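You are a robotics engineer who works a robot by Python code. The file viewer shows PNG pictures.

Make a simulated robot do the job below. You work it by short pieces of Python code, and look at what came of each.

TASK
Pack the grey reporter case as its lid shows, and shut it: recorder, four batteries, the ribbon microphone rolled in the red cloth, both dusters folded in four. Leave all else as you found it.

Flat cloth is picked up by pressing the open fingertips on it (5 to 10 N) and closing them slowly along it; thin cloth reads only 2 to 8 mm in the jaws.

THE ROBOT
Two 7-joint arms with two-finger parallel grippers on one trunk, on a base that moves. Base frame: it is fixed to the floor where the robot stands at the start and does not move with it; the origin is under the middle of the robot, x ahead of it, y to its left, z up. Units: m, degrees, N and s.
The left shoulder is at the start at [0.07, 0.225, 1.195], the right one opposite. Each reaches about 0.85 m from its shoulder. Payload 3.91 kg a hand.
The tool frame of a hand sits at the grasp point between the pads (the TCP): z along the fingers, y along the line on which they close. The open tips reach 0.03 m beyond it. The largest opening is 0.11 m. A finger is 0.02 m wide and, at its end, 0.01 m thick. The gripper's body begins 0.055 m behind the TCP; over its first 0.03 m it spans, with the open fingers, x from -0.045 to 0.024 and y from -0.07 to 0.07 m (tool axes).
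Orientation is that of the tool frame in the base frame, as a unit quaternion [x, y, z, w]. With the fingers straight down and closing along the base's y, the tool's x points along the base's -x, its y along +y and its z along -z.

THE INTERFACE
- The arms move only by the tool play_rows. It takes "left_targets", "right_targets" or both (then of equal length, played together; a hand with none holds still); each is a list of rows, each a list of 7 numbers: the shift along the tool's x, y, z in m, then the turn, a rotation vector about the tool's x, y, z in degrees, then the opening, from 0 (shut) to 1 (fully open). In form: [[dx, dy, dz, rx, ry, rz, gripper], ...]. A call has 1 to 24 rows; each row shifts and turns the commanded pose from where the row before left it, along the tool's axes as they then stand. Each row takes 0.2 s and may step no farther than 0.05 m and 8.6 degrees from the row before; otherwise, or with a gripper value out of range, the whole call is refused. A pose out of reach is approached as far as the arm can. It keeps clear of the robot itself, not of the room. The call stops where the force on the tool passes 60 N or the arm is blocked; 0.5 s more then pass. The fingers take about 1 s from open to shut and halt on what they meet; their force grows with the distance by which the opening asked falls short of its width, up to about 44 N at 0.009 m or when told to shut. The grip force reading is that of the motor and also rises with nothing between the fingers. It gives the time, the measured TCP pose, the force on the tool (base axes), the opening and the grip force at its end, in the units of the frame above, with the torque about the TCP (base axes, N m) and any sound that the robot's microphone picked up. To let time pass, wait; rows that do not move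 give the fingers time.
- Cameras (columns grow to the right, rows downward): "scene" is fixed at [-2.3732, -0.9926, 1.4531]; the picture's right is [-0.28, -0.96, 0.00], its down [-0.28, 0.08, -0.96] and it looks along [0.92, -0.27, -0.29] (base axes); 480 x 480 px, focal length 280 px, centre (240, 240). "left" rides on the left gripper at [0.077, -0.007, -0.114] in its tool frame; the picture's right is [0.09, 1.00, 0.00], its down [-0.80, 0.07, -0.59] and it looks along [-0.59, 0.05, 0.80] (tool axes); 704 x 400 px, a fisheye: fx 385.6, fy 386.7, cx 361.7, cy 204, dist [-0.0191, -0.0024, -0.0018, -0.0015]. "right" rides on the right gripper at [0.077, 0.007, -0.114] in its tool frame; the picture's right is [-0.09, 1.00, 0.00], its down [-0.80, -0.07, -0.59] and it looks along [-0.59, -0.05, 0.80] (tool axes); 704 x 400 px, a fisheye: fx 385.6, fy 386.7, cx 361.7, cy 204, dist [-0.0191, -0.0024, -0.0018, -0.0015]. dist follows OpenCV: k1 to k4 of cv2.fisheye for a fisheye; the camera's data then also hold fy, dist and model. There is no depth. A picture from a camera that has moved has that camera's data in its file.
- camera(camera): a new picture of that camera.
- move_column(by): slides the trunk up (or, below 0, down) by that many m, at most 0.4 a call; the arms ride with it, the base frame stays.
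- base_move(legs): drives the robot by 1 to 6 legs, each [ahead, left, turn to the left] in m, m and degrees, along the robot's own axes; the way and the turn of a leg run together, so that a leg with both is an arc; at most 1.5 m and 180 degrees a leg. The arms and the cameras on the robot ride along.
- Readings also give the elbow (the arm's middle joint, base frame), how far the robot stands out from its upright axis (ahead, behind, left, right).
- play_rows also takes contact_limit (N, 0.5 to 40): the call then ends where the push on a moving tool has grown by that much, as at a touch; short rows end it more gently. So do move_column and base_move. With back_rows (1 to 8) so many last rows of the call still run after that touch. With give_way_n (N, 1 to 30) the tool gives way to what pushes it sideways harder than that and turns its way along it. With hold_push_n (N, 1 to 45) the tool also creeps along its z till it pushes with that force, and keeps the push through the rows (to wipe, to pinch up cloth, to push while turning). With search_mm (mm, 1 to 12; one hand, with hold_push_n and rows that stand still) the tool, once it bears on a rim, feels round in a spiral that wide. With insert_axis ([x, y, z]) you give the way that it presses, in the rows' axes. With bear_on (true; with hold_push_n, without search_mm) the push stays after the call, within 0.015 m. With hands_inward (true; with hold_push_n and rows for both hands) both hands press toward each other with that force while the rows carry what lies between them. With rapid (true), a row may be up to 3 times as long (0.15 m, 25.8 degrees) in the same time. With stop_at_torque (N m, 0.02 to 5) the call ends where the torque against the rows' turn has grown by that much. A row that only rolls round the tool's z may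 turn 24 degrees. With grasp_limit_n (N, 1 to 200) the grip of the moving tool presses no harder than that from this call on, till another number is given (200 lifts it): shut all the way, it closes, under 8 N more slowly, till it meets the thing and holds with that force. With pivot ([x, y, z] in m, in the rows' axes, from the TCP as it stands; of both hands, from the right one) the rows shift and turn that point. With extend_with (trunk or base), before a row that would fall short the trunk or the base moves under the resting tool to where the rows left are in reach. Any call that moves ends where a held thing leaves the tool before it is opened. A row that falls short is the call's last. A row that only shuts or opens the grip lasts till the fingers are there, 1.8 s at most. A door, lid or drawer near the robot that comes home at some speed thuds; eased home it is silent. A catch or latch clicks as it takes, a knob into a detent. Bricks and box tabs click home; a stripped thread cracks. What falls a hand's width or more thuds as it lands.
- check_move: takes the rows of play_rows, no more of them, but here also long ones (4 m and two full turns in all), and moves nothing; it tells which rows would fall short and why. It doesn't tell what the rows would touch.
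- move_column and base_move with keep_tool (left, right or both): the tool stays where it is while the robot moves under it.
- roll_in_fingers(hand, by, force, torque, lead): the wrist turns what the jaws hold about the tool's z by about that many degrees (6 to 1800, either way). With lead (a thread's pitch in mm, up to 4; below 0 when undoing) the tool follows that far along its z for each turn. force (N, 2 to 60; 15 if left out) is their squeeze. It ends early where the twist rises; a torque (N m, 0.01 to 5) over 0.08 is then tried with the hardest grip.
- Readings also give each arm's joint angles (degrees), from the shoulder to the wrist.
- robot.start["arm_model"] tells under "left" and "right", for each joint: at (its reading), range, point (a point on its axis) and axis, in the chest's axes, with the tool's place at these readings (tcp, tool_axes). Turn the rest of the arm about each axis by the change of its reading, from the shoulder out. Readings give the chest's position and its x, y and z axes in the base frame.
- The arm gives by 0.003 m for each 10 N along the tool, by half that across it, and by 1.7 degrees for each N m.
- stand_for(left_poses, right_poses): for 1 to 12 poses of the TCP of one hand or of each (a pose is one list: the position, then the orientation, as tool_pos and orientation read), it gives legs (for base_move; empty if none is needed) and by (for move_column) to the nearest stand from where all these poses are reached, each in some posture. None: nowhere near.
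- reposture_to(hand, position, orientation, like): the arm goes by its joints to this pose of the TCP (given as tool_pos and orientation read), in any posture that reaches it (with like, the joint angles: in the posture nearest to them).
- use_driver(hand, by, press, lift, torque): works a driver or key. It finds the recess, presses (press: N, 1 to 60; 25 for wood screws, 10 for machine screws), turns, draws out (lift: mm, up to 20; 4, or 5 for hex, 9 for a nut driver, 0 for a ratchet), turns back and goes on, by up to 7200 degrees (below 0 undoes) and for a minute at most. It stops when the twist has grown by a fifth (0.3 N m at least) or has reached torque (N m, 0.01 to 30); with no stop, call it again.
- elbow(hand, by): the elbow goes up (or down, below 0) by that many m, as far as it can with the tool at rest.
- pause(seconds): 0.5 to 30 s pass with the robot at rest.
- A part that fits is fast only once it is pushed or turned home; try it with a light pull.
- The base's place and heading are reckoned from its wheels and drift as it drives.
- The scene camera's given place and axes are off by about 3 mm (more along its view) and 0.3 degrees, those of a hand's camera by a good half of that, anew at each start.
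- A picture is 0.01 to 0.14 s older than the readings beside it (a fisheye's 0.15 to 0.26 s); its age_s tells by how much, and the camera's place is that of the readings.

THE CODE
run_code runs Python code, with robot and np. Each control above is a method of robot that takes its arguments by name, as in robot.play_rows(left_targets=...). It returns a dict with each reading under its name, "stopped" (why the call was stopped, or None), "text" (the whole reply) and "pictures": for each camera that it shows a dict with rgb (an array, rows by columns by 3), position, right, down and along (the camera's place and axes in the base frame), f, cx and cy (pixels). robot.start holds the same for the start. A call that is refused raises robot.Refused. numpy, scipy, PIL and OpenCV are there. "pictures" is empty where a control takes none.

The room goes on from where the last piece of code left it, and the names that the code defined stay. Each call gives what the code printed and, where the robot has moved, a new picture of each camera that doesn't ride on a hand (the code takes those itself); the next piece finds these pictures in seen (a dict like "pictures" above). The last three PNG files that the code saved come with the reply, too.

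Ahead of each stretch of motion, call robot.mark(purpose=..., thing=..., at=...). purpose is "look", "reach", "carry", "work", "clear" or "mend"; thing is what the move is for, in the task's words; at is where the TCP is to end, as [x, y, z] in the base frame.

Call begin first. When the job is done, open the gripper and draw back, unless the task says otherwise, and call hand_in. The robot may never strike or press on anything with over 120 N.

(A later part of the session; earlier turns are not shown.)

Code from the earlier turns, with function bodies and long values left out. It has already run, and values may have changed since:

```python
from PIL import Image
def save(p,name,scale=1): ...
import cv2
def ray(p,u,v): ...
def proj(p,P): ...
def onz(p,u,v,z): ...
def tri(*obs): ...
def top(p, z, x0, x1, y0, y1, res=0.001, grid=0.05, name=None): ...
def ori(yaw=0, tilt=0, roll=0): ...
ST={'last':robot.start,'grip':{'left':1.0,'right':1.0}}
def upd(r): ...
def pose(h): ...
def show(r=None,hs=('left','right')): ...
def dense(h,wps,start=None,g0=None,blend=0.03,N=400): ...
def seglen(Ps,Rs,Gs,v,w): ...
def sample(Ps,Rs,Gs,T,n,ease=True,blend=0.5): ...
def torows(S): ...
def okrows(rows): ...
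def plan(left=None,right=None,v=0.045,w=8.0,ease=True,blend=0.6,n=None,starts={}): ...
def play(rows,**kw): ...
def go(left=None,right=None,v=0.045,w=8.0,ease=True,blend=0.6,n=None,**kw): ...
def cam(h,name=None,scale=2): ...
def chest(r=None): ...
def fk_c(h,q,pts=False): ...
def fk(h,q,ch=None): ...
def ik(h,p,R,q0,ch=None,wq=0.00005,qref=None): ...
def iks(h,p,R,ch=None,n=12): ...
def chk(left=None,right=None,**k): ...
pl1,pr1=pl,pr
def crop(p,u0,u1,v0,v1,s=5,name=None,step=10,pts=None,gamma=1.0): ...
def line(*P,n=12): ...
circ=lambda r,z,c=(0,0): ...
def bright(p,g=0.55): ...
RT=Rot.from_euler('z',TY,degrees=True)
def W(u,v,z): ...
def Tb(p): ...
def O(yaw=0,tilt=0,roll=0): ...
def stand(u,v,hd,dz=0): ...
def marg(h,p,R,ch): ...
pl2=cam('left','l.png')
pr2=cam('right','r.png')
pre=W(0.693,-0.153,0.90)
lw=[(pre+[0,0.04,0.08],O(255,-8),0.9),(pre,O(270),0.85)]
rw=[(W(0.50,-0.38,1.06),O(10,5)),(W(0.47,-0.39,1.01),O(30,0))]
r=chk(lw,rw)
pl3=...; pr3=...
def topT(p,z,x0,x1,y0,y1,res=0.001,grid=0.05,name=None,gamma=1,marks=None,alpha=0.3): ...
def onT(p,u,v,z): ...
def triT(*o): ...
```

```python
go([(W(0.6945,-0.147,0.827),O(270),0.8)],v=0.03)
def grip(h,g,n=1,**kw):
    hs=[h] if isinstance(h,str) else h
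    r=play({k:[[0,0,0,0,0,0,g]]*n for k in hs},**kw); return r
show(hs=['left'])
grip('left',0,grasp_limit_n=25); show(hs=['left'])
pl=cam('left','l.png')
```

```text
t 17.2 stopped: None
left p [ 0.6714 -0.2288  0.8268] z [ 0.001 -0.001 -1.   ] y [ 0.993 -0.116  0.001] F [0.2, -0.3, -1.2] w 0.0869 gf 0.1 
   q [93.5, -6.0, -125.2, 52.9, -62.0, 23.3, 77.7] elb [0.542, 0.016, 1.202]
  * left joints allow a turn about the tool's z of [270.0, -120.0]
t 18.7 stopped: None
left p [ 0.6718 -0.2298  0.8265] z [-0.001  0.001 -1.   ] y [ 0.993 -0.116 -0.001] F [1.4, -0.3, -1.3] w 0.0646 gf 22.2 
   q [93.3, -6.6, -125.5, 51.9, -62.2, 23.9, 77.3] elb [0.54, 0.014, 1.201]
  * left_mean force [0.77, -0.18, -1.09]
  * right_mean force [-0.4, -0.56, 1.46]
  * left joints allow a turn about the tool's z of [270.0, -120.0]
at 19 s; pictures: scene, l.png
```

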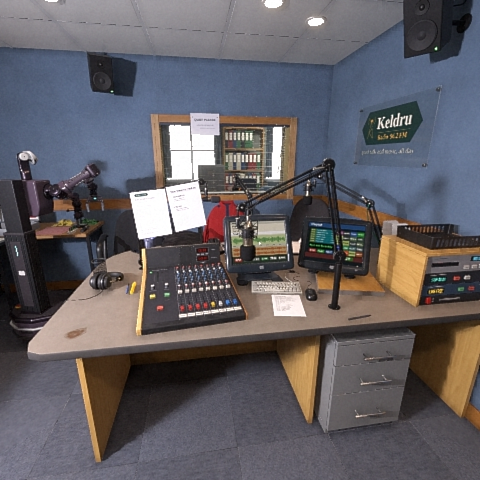

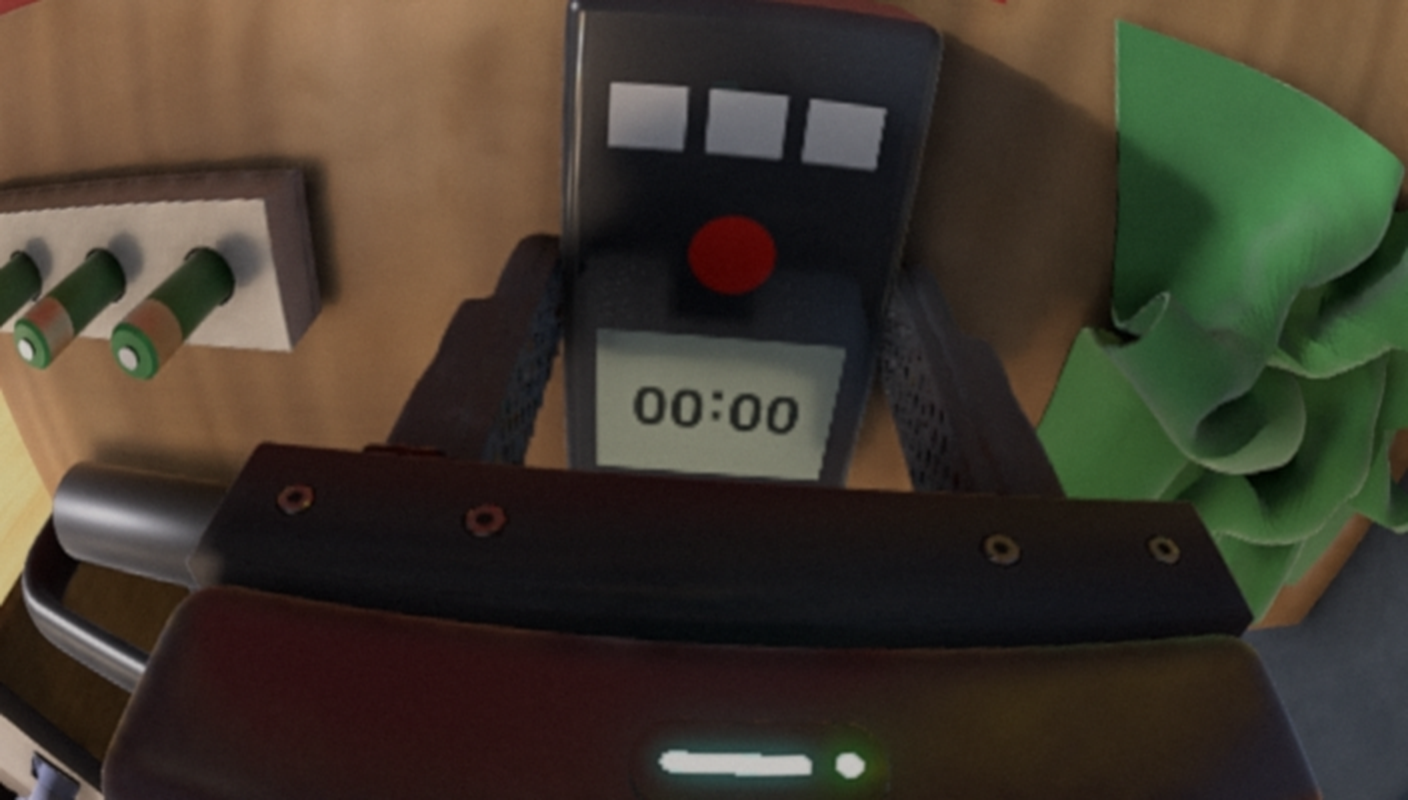

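```python
pl4=pl
lw=[(W(0.69,-0.14,0.90),O(273)),(W(0.655,0.08,0.925),O(325)),(W(0.643,0.255,0.915),O(360))]
r=chk(lw)
if 'short' not in r['text']:
    robot.mark(purpose='carry',thing='recorder',at=list(W(0.643,0.344,0.832)))
    go(lw); show(hs=['left'])
    pl5=cam('left','l.png')
    topT(pl5,0.797,0.53,0.78,0.2,0.48,0.00025,0.01,'a.png',0.6)
```

```text
CHECK: every row is in reach
t 22.5 stopped: None
left p [0.668  0.1767 0.9142] z [-0.002 -0.004 -1.   ] y [ 0.124  0.992 -0.004] F [2.5, -1.3, -5.0] w 0.0646 gf 21.8 
   q [114.2, 71.7, -121.6, 107.3, -79.5, 4.7, 137.6] elb [0.478, 0.39, 1.23]
  * left joints allow a turn about the tool's z of [310.0, -30.0]
at 23 s; pictures: scene, l.png, a.png
```

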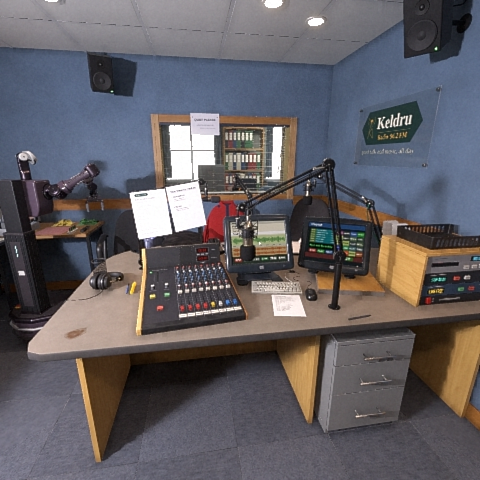

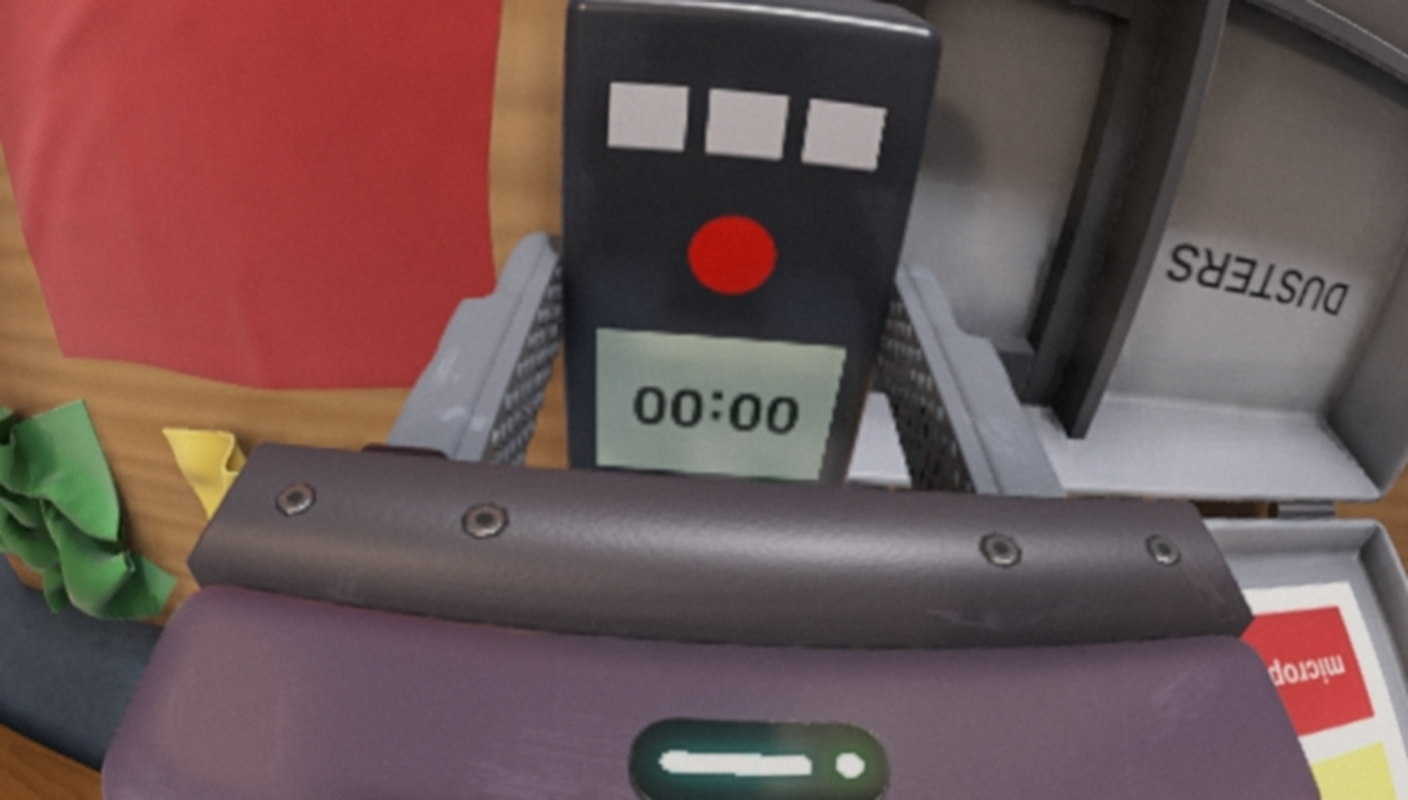

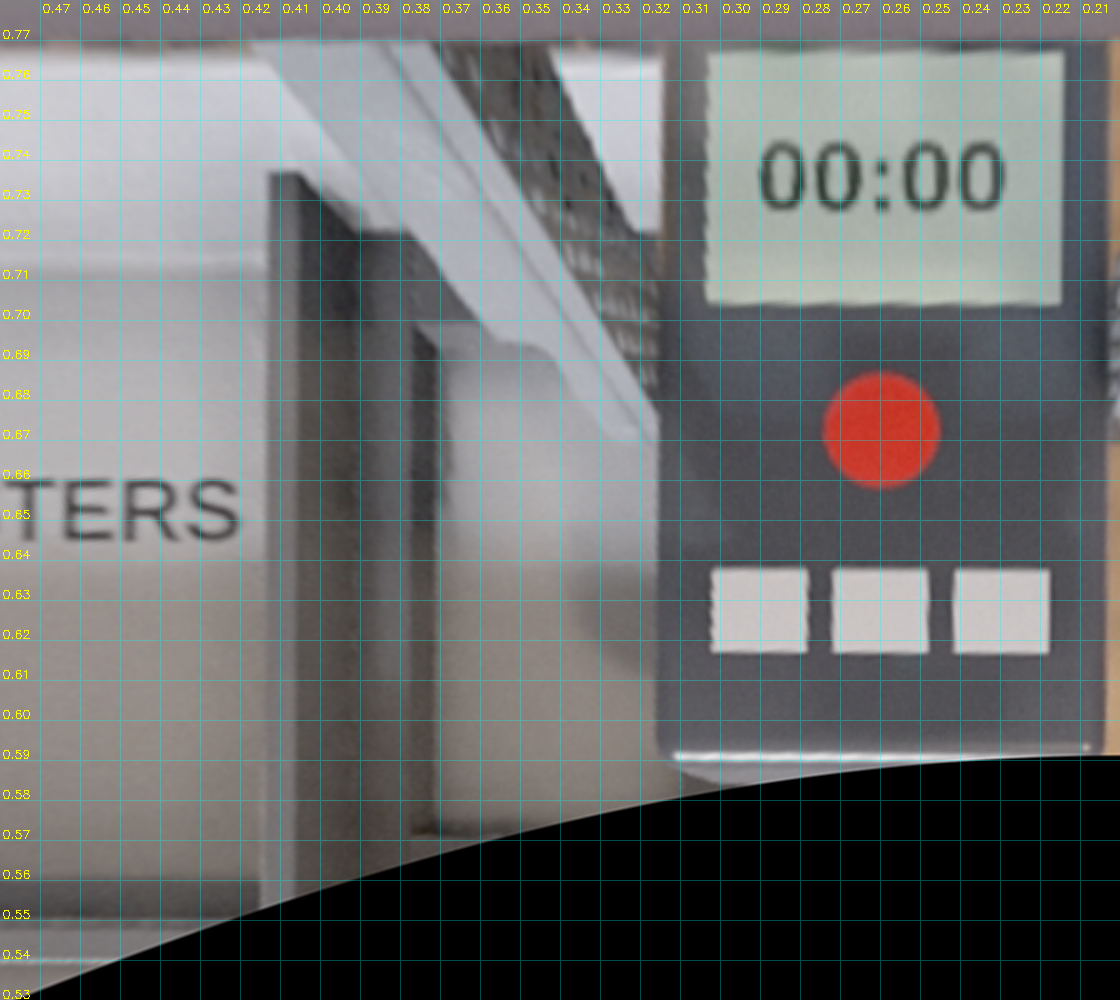

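```python
print(Tb(pose('left')[0]))
topT(pl5,0.896,0.57,0.70,0.21,0.30,0.00015,0.01,'a.png',0.6)
crop(pl5,440,620,0,230,5,'b.png',gamma=0.6)
print(triT((pl3,138.5,99.5),(pl4,64,178)),triT((pl3,88.5,100.5),(pl4,13,174.5)))
print(triT((pl3,367.5,61.2),(pl4,366,127.3)))
```

```text
[0.64193372 0.25567163 0.9142    ]
(array([ 0.5698, -0.1473,  0.8341]), [0.0003, 0.0003]) (array([ 0.5334, -0.146 ,  0.8356]), [0.0005, 0.0005])
(array([ 0.6946, -0.1296,  0.8144]), [0.0001, 0.0001])
at 23 s; pictures: a.png, b.png
```

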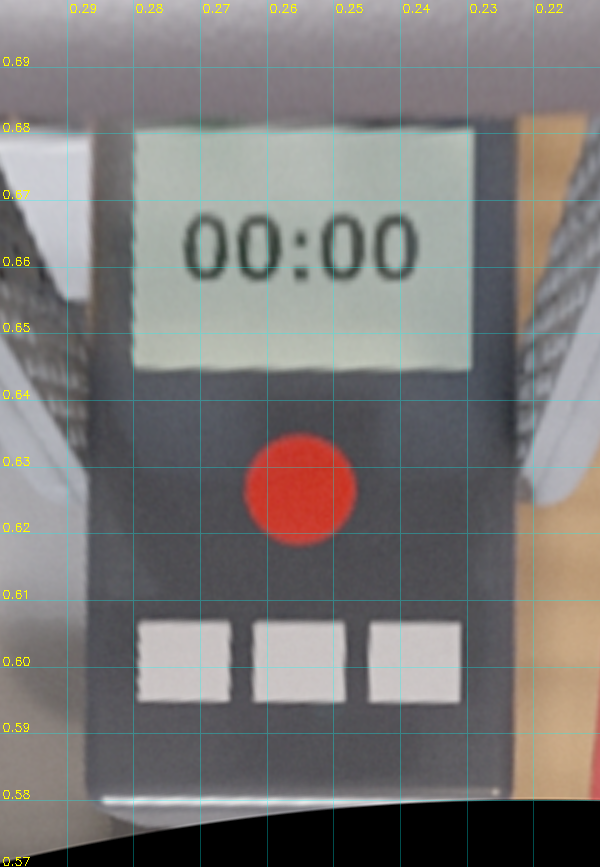

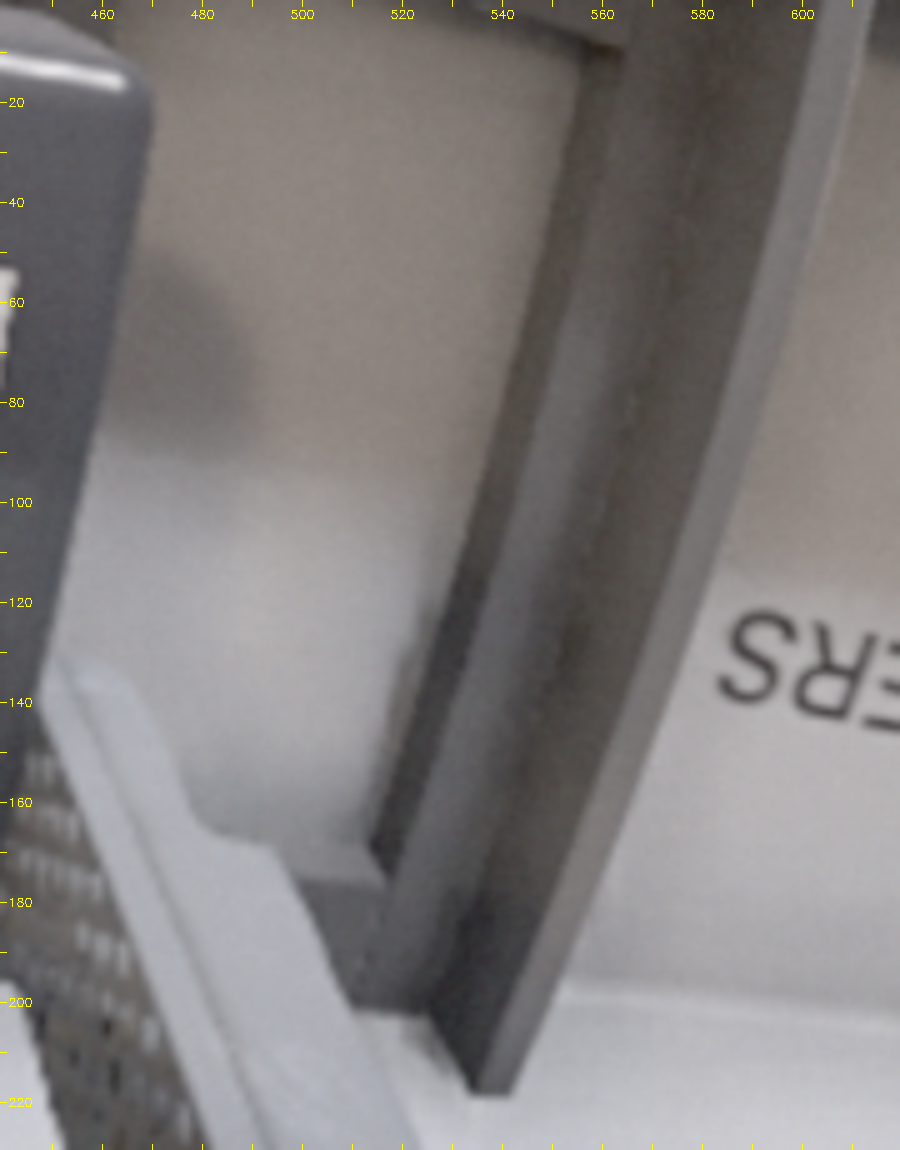

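```python
tg=W(0.6368,0.3437,0)
go([(tg+[0,0,0.90],O(360)),(tg+[0,0,0.85],O(360))],v=0.035); show(hs=['left']); print(Tb(pose('left')[0]))
pl6=cam('left','l.png')
topT(pl6,0.7955,0.55,0.73,0.26,0.43,0.0002,0.01,'a.png',0.6)
```

```text
t 24.1 stopped: None
left p [0.6737 0.2646 0.849 ] z [ 0.002  0.002 -1.   ] y [0.116 0.993 0.002] F [0.2, -0.3, -4.0] w 0.0646 gf 21.7 
   q [107.1, 81.1, -124.2, 99.4, -72.2, -0.4, 121.6] elb [0.444, 0.418, 1.202]
  * left joints allow a turn about the tool's z of [290.0, -50.0]
[0.63703241 0.34361978 0.849     ]
at 24 s; pictures: scene, l.png, a.png
```

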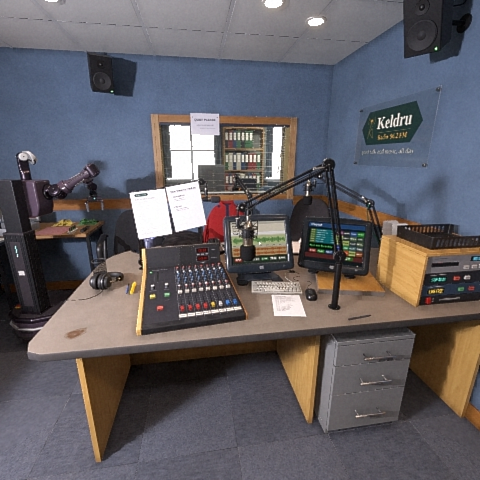

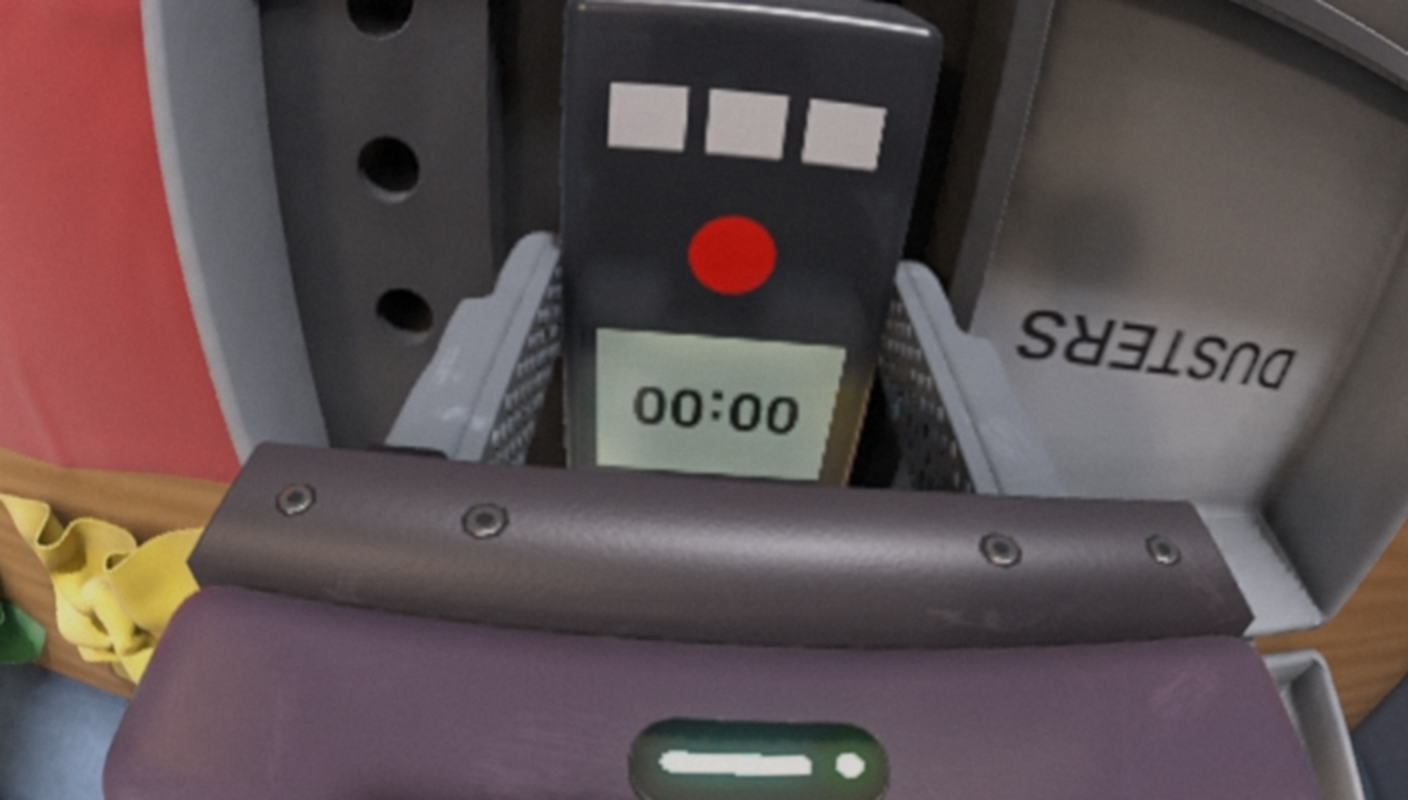

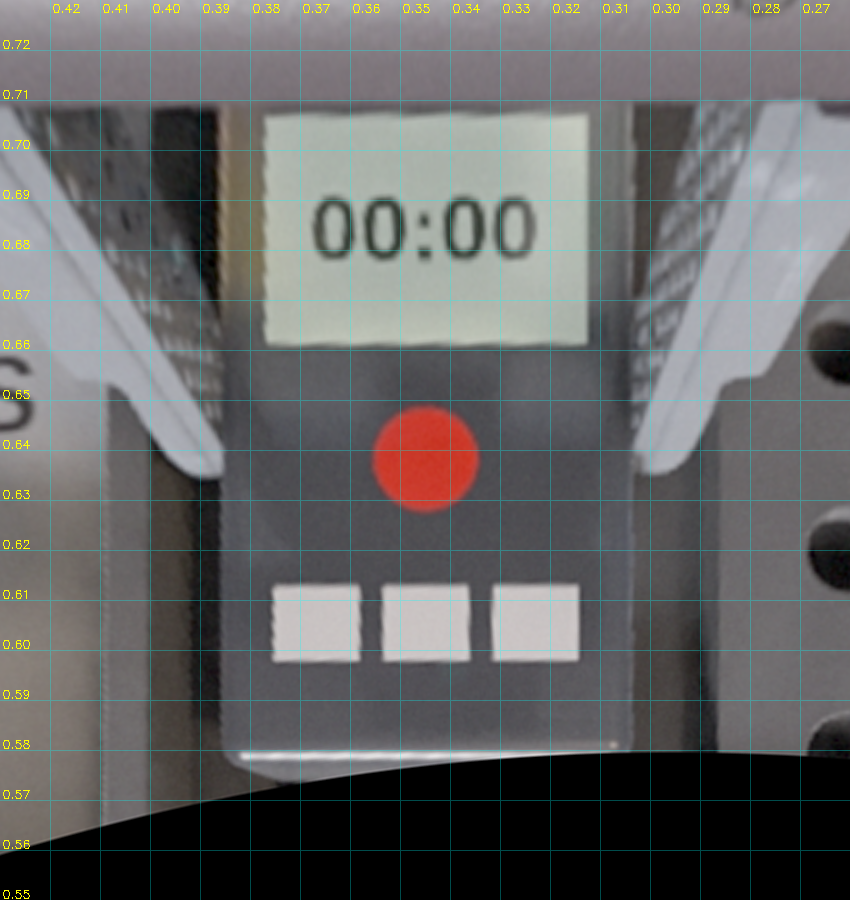

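```python
go([(tg+[0,0,0.826],O(360))],v=0.005,ease=False,contact_limit=7); show(hs=['left']); print(Tb(pose('left')[0]))
pl7=cam('left','l.png')
```

```text
STOPPED stopped in row 3 (left hand): the force on the tool changed by as much as was asked; the commanded pose now lies on the row's line, as far along as the tool got
t 25.2 stopped: stopped in row 3 (left hand): the force on the tool changed by as much as was asked; the commanded pose now lies on the row's line, as far along as the tool got
left p [0.6744 0.2644 0.8464] z [ 0.002  0.002 -1.   ] y [0.116 0.993 0.002] F [1.7, -0.6, -2.1] w 0.0646 gf 21.9 
   q [106.3, 80.9, -123.9, 99.2, -71.8, -0.5, 121.5] elb [0.445, 0.417, 1.201]
  * left joints allow a turn about the tool's z of [290.0, -50.0]
  * stopped in row 3 (left hand) the force on the tool changed by as much as was asked; the commanded pose now lies on the row's line, as far along as the tool got
[0.63775137 0.34350533 0.8464    ]
at 25 s; pictures: scene, l.png
```

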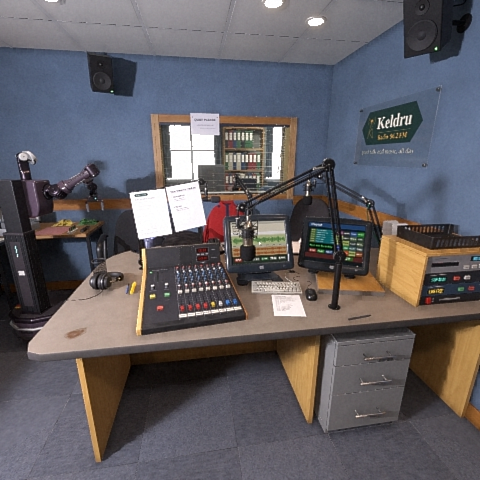

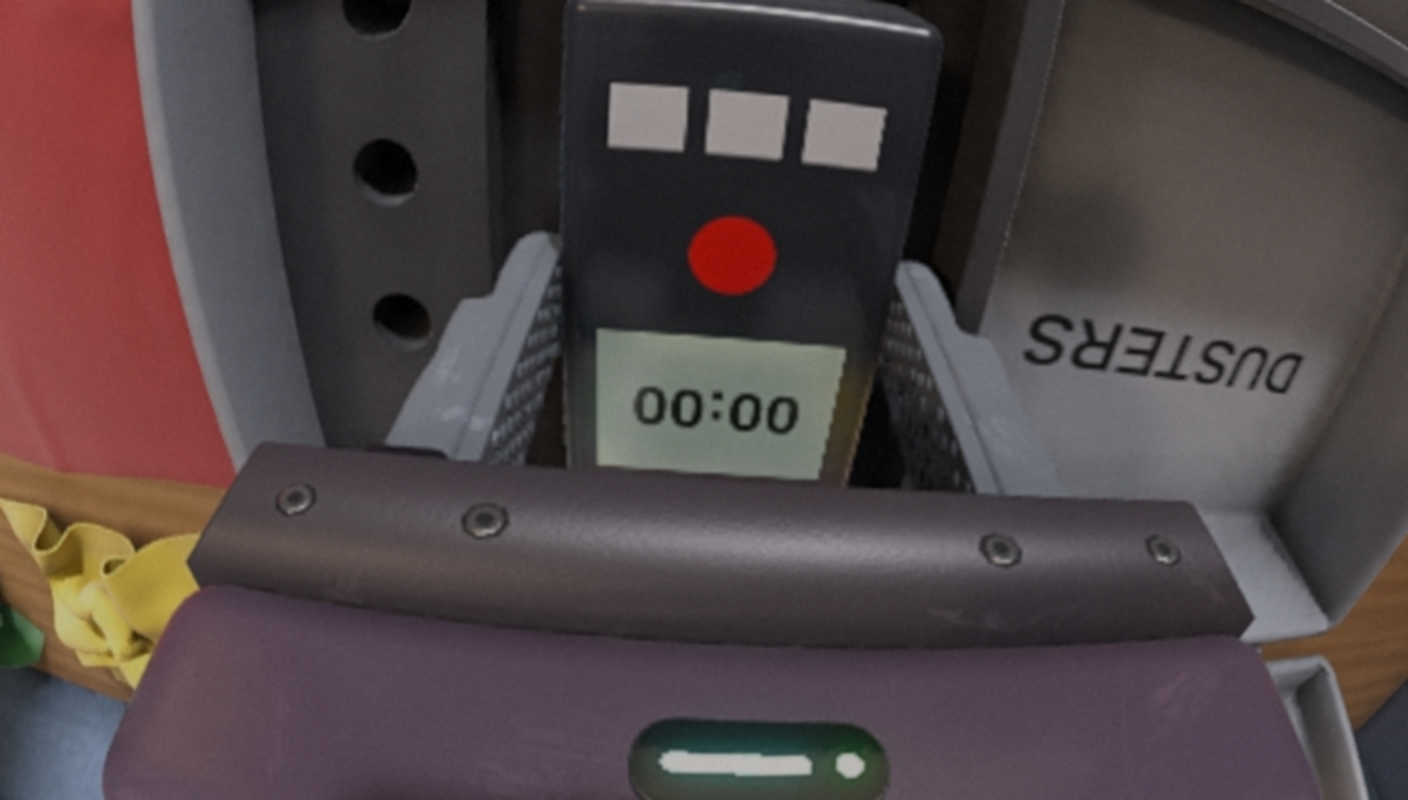

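```python
print(ST['last']['left_torque'])
def gray(im): return cv2.cvtColor(im,cv2.COLOR_RGB2GRAY).astype(np.float32)
for z in (0.780,0.784,0.788,0.792):
    a=gray(topT(pl5,z,0.635,0.675,0.415,0.51,0.0002,0)); b=gray(topT(pl6,z,0.635,0.675,0.415,0.51,0.0002,0))
    a-=cv2.GaussianBlur(a,(0,0),15); b-=cv2.GaussianBlur(b,(0,0),15)
    print(z,cv2.phaseCorrelate(a,b,cv2.createHanningWindow(a.shape[::-1],cv2.CV_32F)))
ims=[topT(p,0.799,0.55,0.73,0.24,0.43,0.0003,0.01,gamma=0.5,alpha=0.15) for p in (pl1,pl5)]
Image.fromarray(np.hstack(ims)).save('a.png')
ims=[topT(p,0.799,0.55,0.73,0.24,0.43,0.0003,0.01,gamma=0.4,alpha=0.15) for p in (pl6,pl7)]
Image.fromarray(np.hstack(ims)).save('b.png')
```

```text
[0.15, -0.03, 0.02]
0.78 ((8.060541230551735, -3.315348007545694), 0.3364678069397255)
0.784 ((0.3086507329080632, -0.17085727634989212), 0.24851505822605557)
0.788 ((1.0392064791996916, 2.247667759242262), 0.38224400061148184)
0.792 ((-0.2742530424292511, 5.254639487986594), 0.2990645432177885)
at 25 s; pictures: a.png, b.png
```

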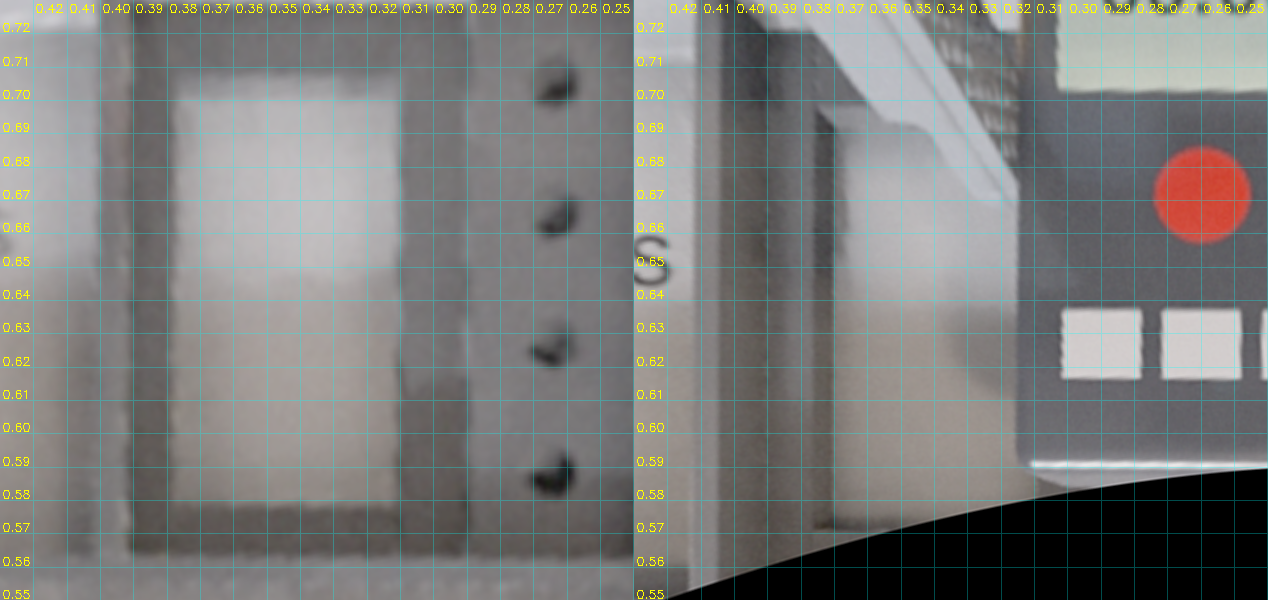

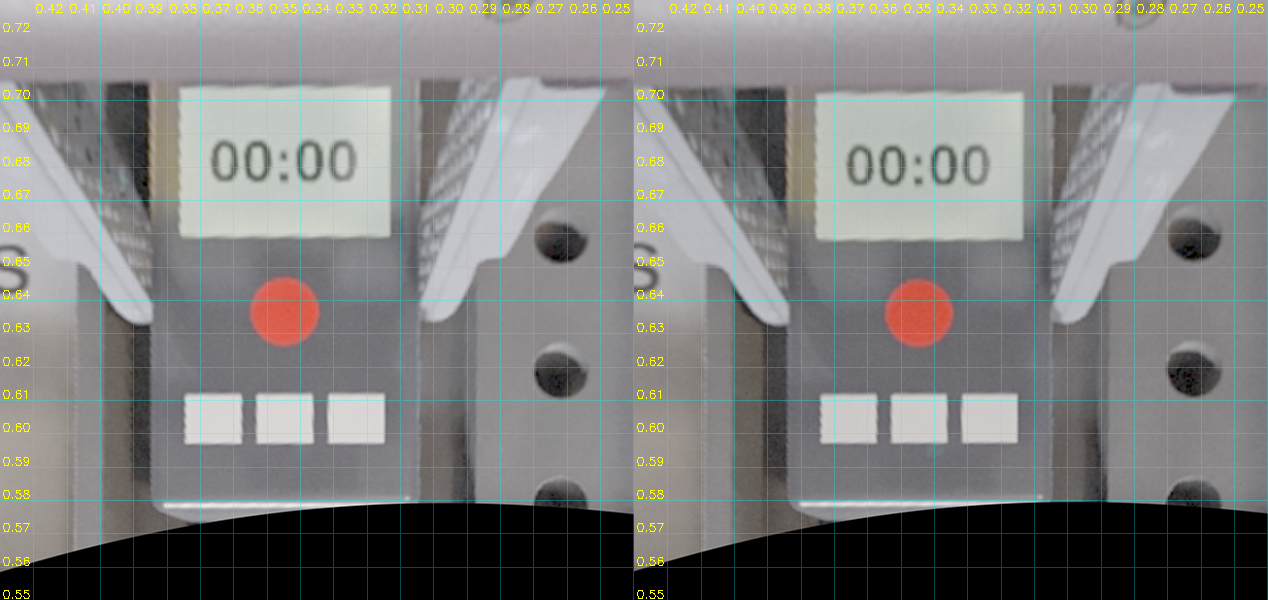

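```python
tg=W(0.6356,0.3428,0)
p,R=pose('left')
S=[(p,R,0),(tg+[0,0,0.8475],O(360),0)]+[(tg+[0,0,z],O(360),0) for z in np.arange(0.8445,0.825,-0.004)]
play({'left':torows(S)},contact_limit=7); show(hs=['left']); print(Tb(pose('left')[0]),ST['last']['left_torque'])
pl8=cam('left','l.png')
```

```text
STOPPED stopped in row 4 (left hand): the force on the tool changed by as much as was asked; the commanded pose now lies on the row's line, as far along as the tool got
t 26.5 stopped: stopped in row 4 (left hand): the force on the tool changed by as much as was asked; the commanded pose now lies on the row's line, as far along as the tool got
left p [0.6719 0.2642 0.8464] z [ 0.002 -0.    -1.   ] y [0.124 0.992 0.   ] F [2.8, -1.1, -0.6] w 0.0646 gf 21.6 
   q [106.1, 81.2, -123.6, 99.6, -71.9, -0.6, 121.1] elb [0.444, 0.418, 1.201]
  * left joints allow a turn about the tool's z of [290.0, -50.0]
  * stopped in row 4 (left hand) the force on the tool changed by as much as was asked; the commanded pose now lies on the row's line, as far along as the tool got
[0.63529351 0.34300643 0.8464    ] [0.15, -0.16, 0.15]
at 26 s; pictures: scene, l.png
```

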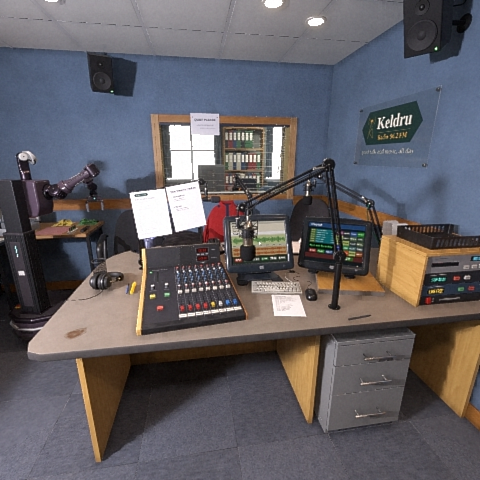

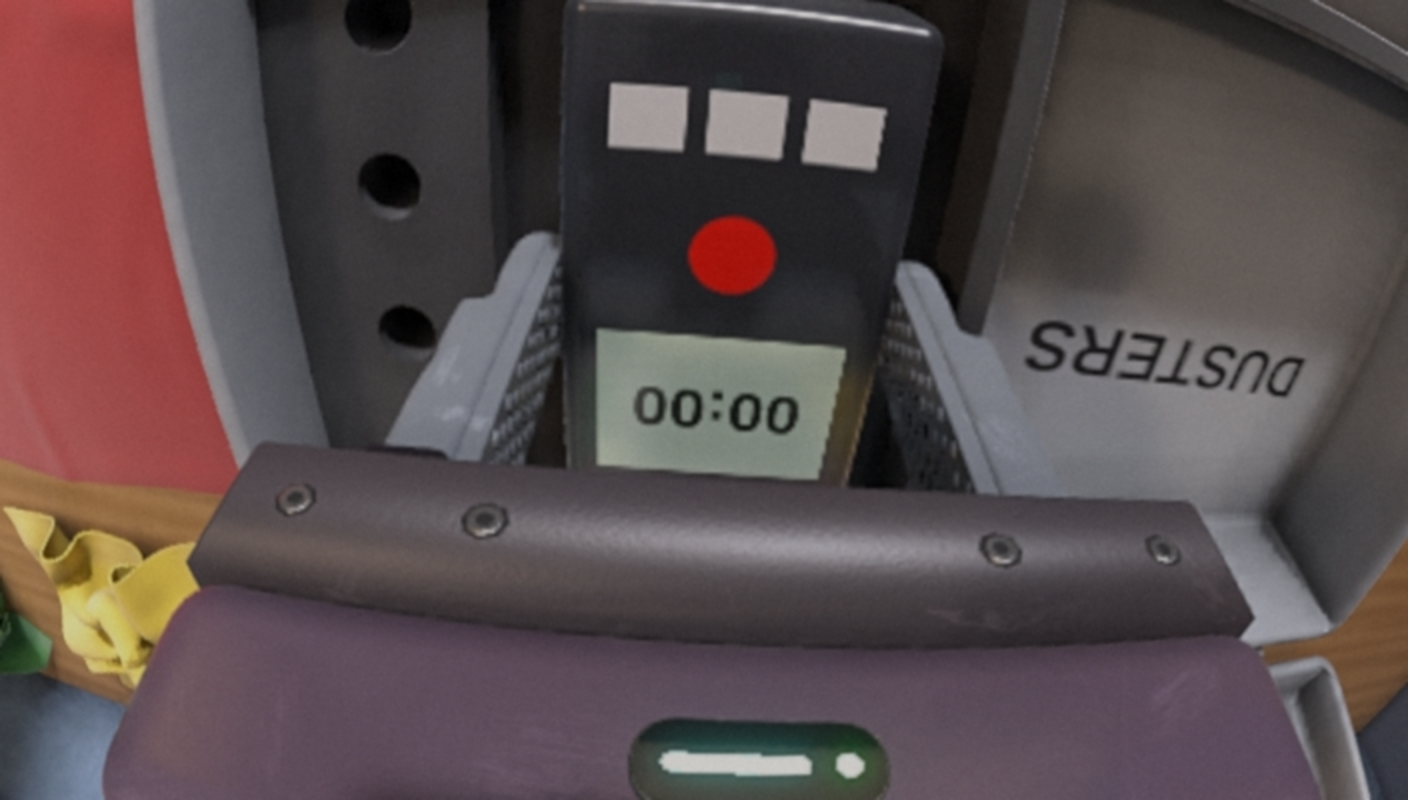

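```python
r=grip('left',0,n=3,hold_push_n=7,search_mm=4); show(hs=['left']); print(Tb(pose('left')[0]),ST['last']['left_torque'])
pl9=cam('left','l.png')
```

```text
STOPPED stopped in row 3 (left hand): it sank and bears again, or is held from two sides; the commanded pose is now the measured one
t 31.4 stopped: stopped in row 3 (left hand): it sank and bears again, or is held from two sides; the commanded pose is now the measured one
left p [0.6726 0.2669 0.8344] z [ 0.002  0.002 -1.   ] y [0.124 0.992 0.002] F [1.3, -2.1, -2.5] w 0.0646 gf 21.5 
   q [103.7, 80.8, -123.4, 98.5, -69.8, -1.0, 120.6] elb [0.446, 0.417, 1.199]
  * left_mean force [3.6, -1.19, 1.45]
  * right_mean force [-0.63, -1.48, 0.43]
  * left joints allow a turn about the tool's z of [290.0, -50.0]
  * the left tool went since the first touch [0.0008, 0.003, -0.012]
  * stopped in row 3 (left hand) it sank and bears again, or is held from two sides; the commanded pose is now the measured one
[0.63566407 0.34577097 0.8344    ] [0.33, -0.02, 0.03]
at 31 s; pictures: scene, l.png
```

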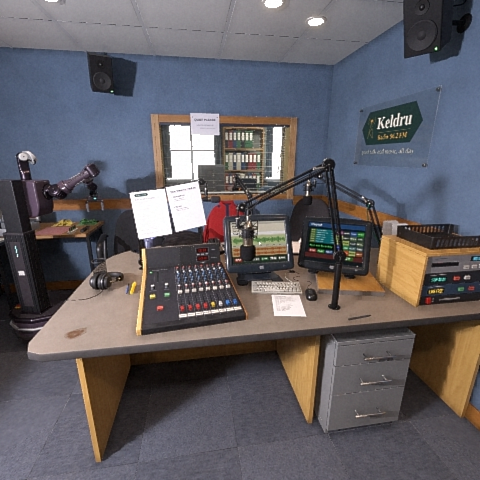

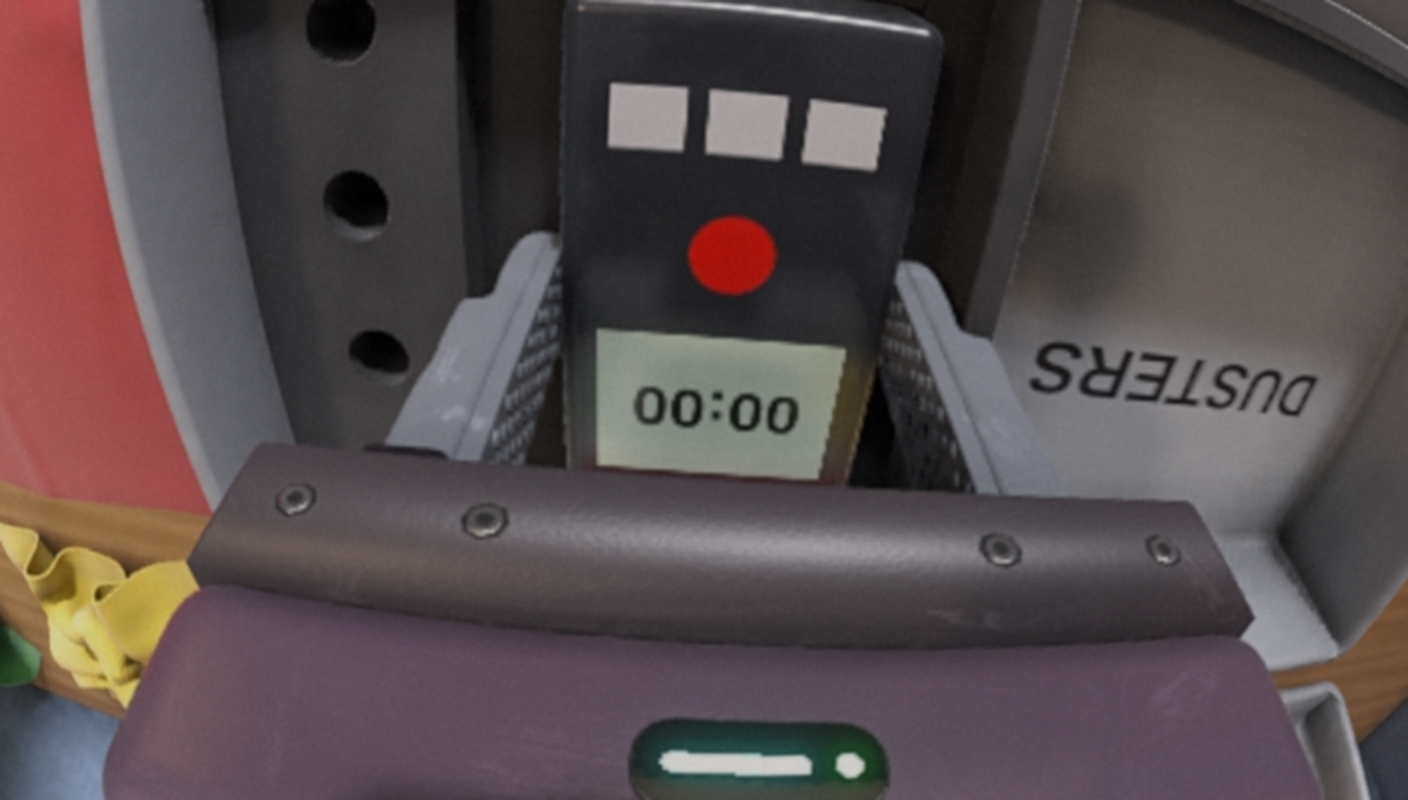

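```python
def toolframe(p,h):
    # camera in tool frame (nominal)
    q=dict(p); P,R=pose(h)
    q['position']=R.inv().apply(np.array(p['position'])-P)
    for k in ('right','down','along'): q[k]=R.inv().apply(p[k])
    return q
tl=toolframe(pl9,'left'); print({k:np.round(tl[k],4) for k in ('position','right','down','along')})
def onx(q,u,v,x):
    d=ray(q,u,v); o=np.array(q['position']); return (o+d*(x-o[0])/d[0]).round(4)
crop(pl9,170,300,100,240,8,'a.png')
for uv in [(279,118),(264,117),(247,147),(232,150),(195,220),(245,230)]: print(uv,onx(tl,*uv,0.01))
def fitcircle_holes(p,z,c,r=0.008):
    # maximise edge contrast of a circle on plane z (table frame)
    g=cv2.GaussianBlur(gray(p['rgb']),(0,0),0.7); a=np.linspace(0,2*np.pi,48,endpoint=False); best=None
    from scipy.ndimage import map_coordinates
    def val(c,r):
        P=RT.apply(np.stack([c[0]+r*np.cos(a),c[1]+r*np.sin(a),np.full_like(a,z)],-1)); uv=proj(p,P)
        return map_coordinates(g,[uv[:,1],uv[:,0]],order=1,mode='nearest')
    return val
ims=[topT(p,0.812,0.56,0.70,0.235,0.30,0.00015,0.005,gamma=0.5) for p in (pl6,pl8,pl9)]
Image.fromarray(np.hstack(ims)).save('b.png')
print('lid top corner',triT((pl2,205,52),(pr1,653,334)))
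```

```text
{'position': array([ 0.0772, -0.0076, -0.114 ]), 'right': array([ 8.990e-02,  9.959e-01, -1.000e-04]), 'down': array([-0.8001,  0.0722, -0.5956]), 'along': array([-0.593 ,  0.0535,  0.8033])}
(279, 118) [ 0.01   -0.0365  0.0334]
(264, 117) [ 0.01   -0.0431  0.0338]
(247, 147) [ 0.01   -0.0435  0.0068]
(232, 150) [ 0.01   -0.0485  0.004 ]
(195, 220) [ 0.01   -0.0482 -0.036 ]
(245, 230) [ 0.01   -0.0328 -0.0383]
lid top corner (array([0.7939, 0.2352, 1.13  ]), [0.0082, 0.0082])
at 31 s; pictures: a.png, b.png
```

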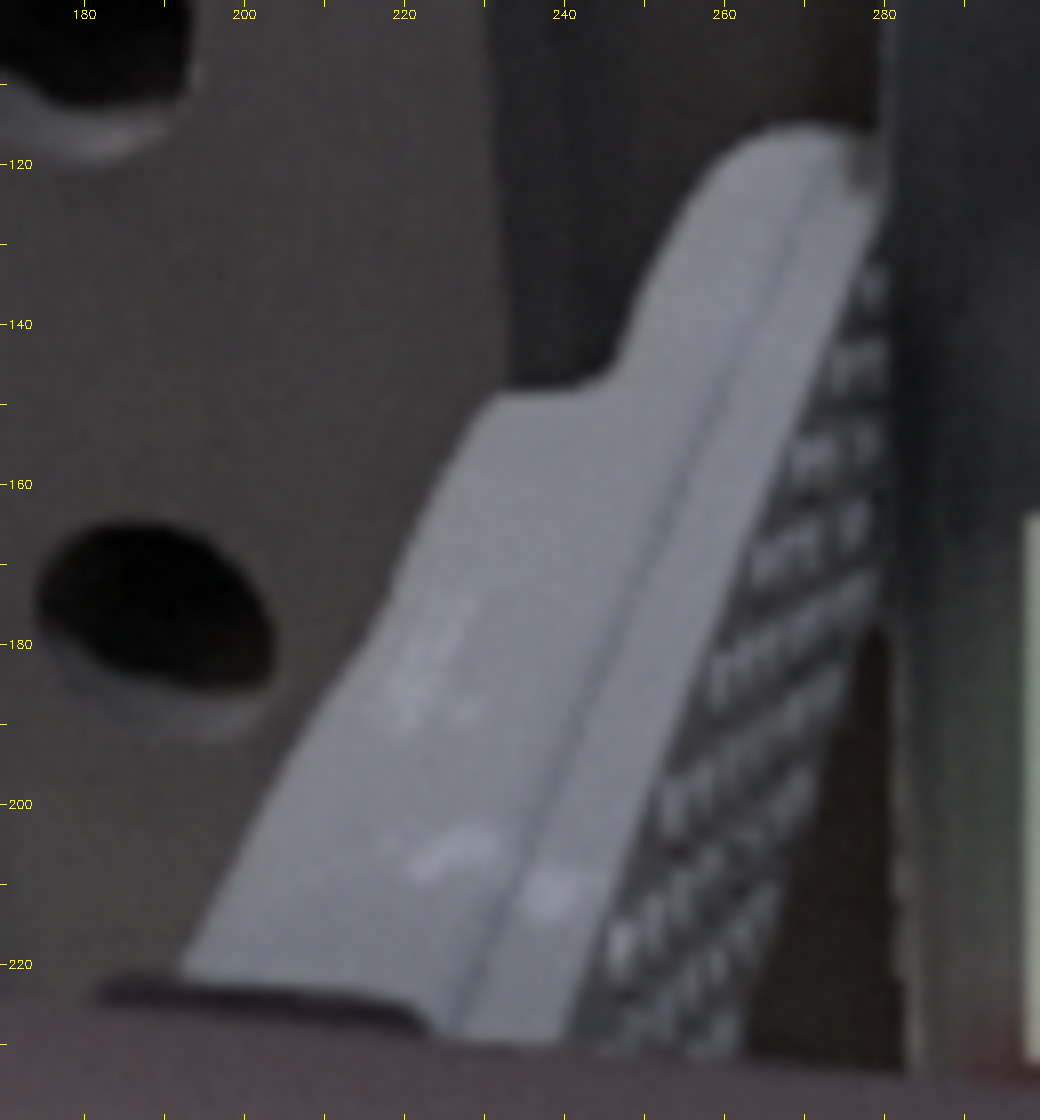

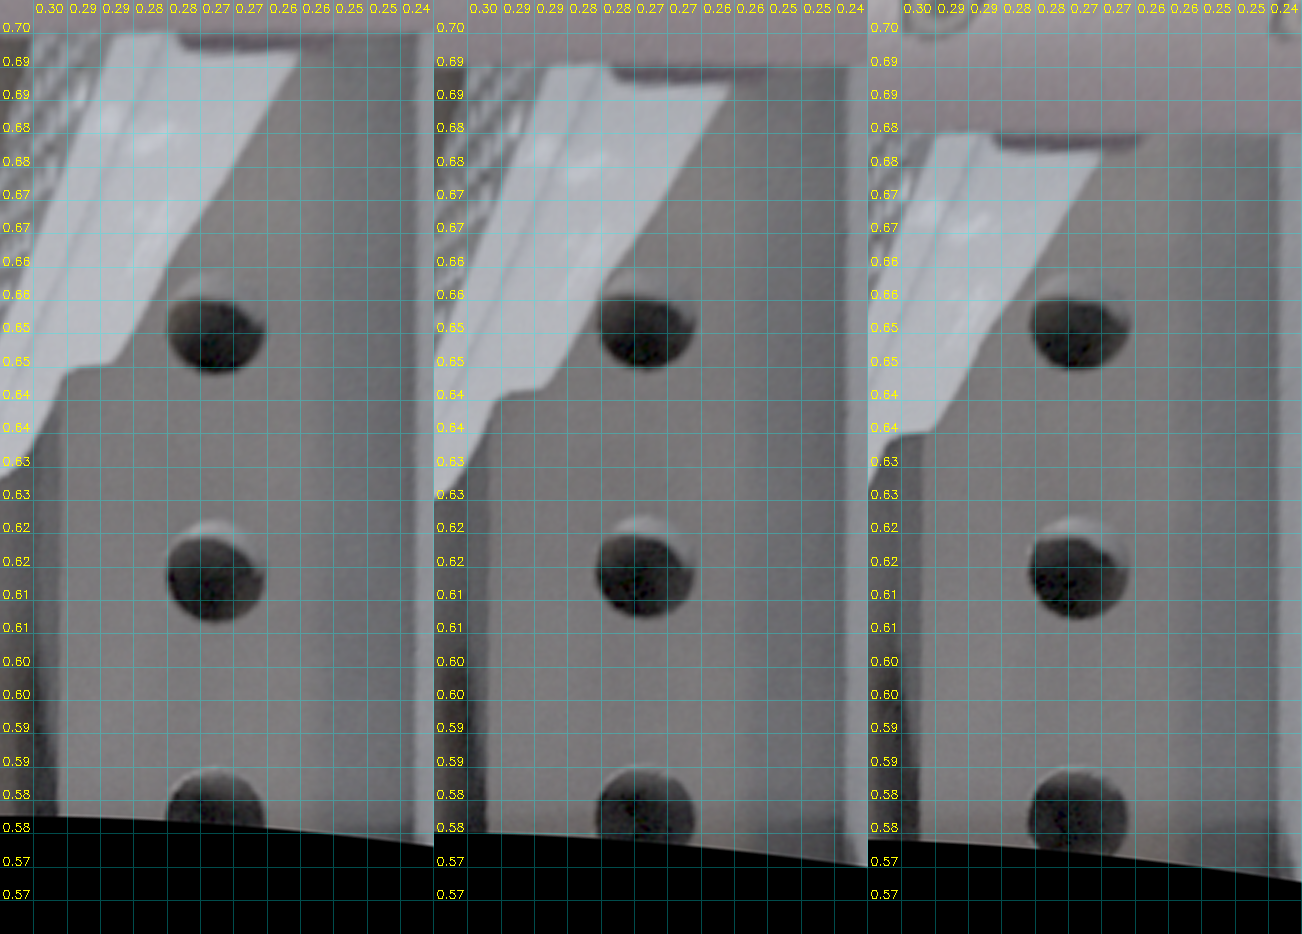

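```python
robot.mark(purpose='clear',thing='recorder',at=list(W(0.6357,0.345,0.90)))
grip('left',0.625); show(hs=['left'])
p,R=pose('left'); 
OB=O(310,12); zb=OB.apply([0,0,1])
def batTCP(top,R): return np.array(top)+[0,0,-0.009]-0.021*R.apply([0,0,1])
b1=W(0.455,-0.148,0.8325)
go([(p+[0,0,0.03],None,0.625),(p+W(0,-0.01,0.07),O(358,1),0.6)],v=0.035)
plr=cam('left','a.png')
lw=[(W(0.56,0.10,0.93),O(335,7),0.4),(batTCP(b1,OB)+[0,0.02,0.07],O(312,12),0.28),(batTCP(b1,OB)+[0,0,0.045],OB,0.27)]
r=chk(lw)
```

```text
t 32.4 stopped: None
left p [0.6725 0.2674 0.8341] z [ 0.002  0.002 -1.   ] y [0.122 0.993 0.002] F [1.2, -1.9, -2.5] w 0.0686 gf 0.1 
   q [103.6, 80.7, -123.4, 98.4, -69.8, -0.9, 120.5] elb [0.446, 0.417, 1.199]
  * left_mean force [1.22, -2.09, -2.1]
  * right_mean force [-0.67, -0.94, -0.11]
  * left joints allow a turn about the tool's z of [290.0, -50.0]
CHECK: every row is in reach
at 34 s; pictures: scene, a.png
```

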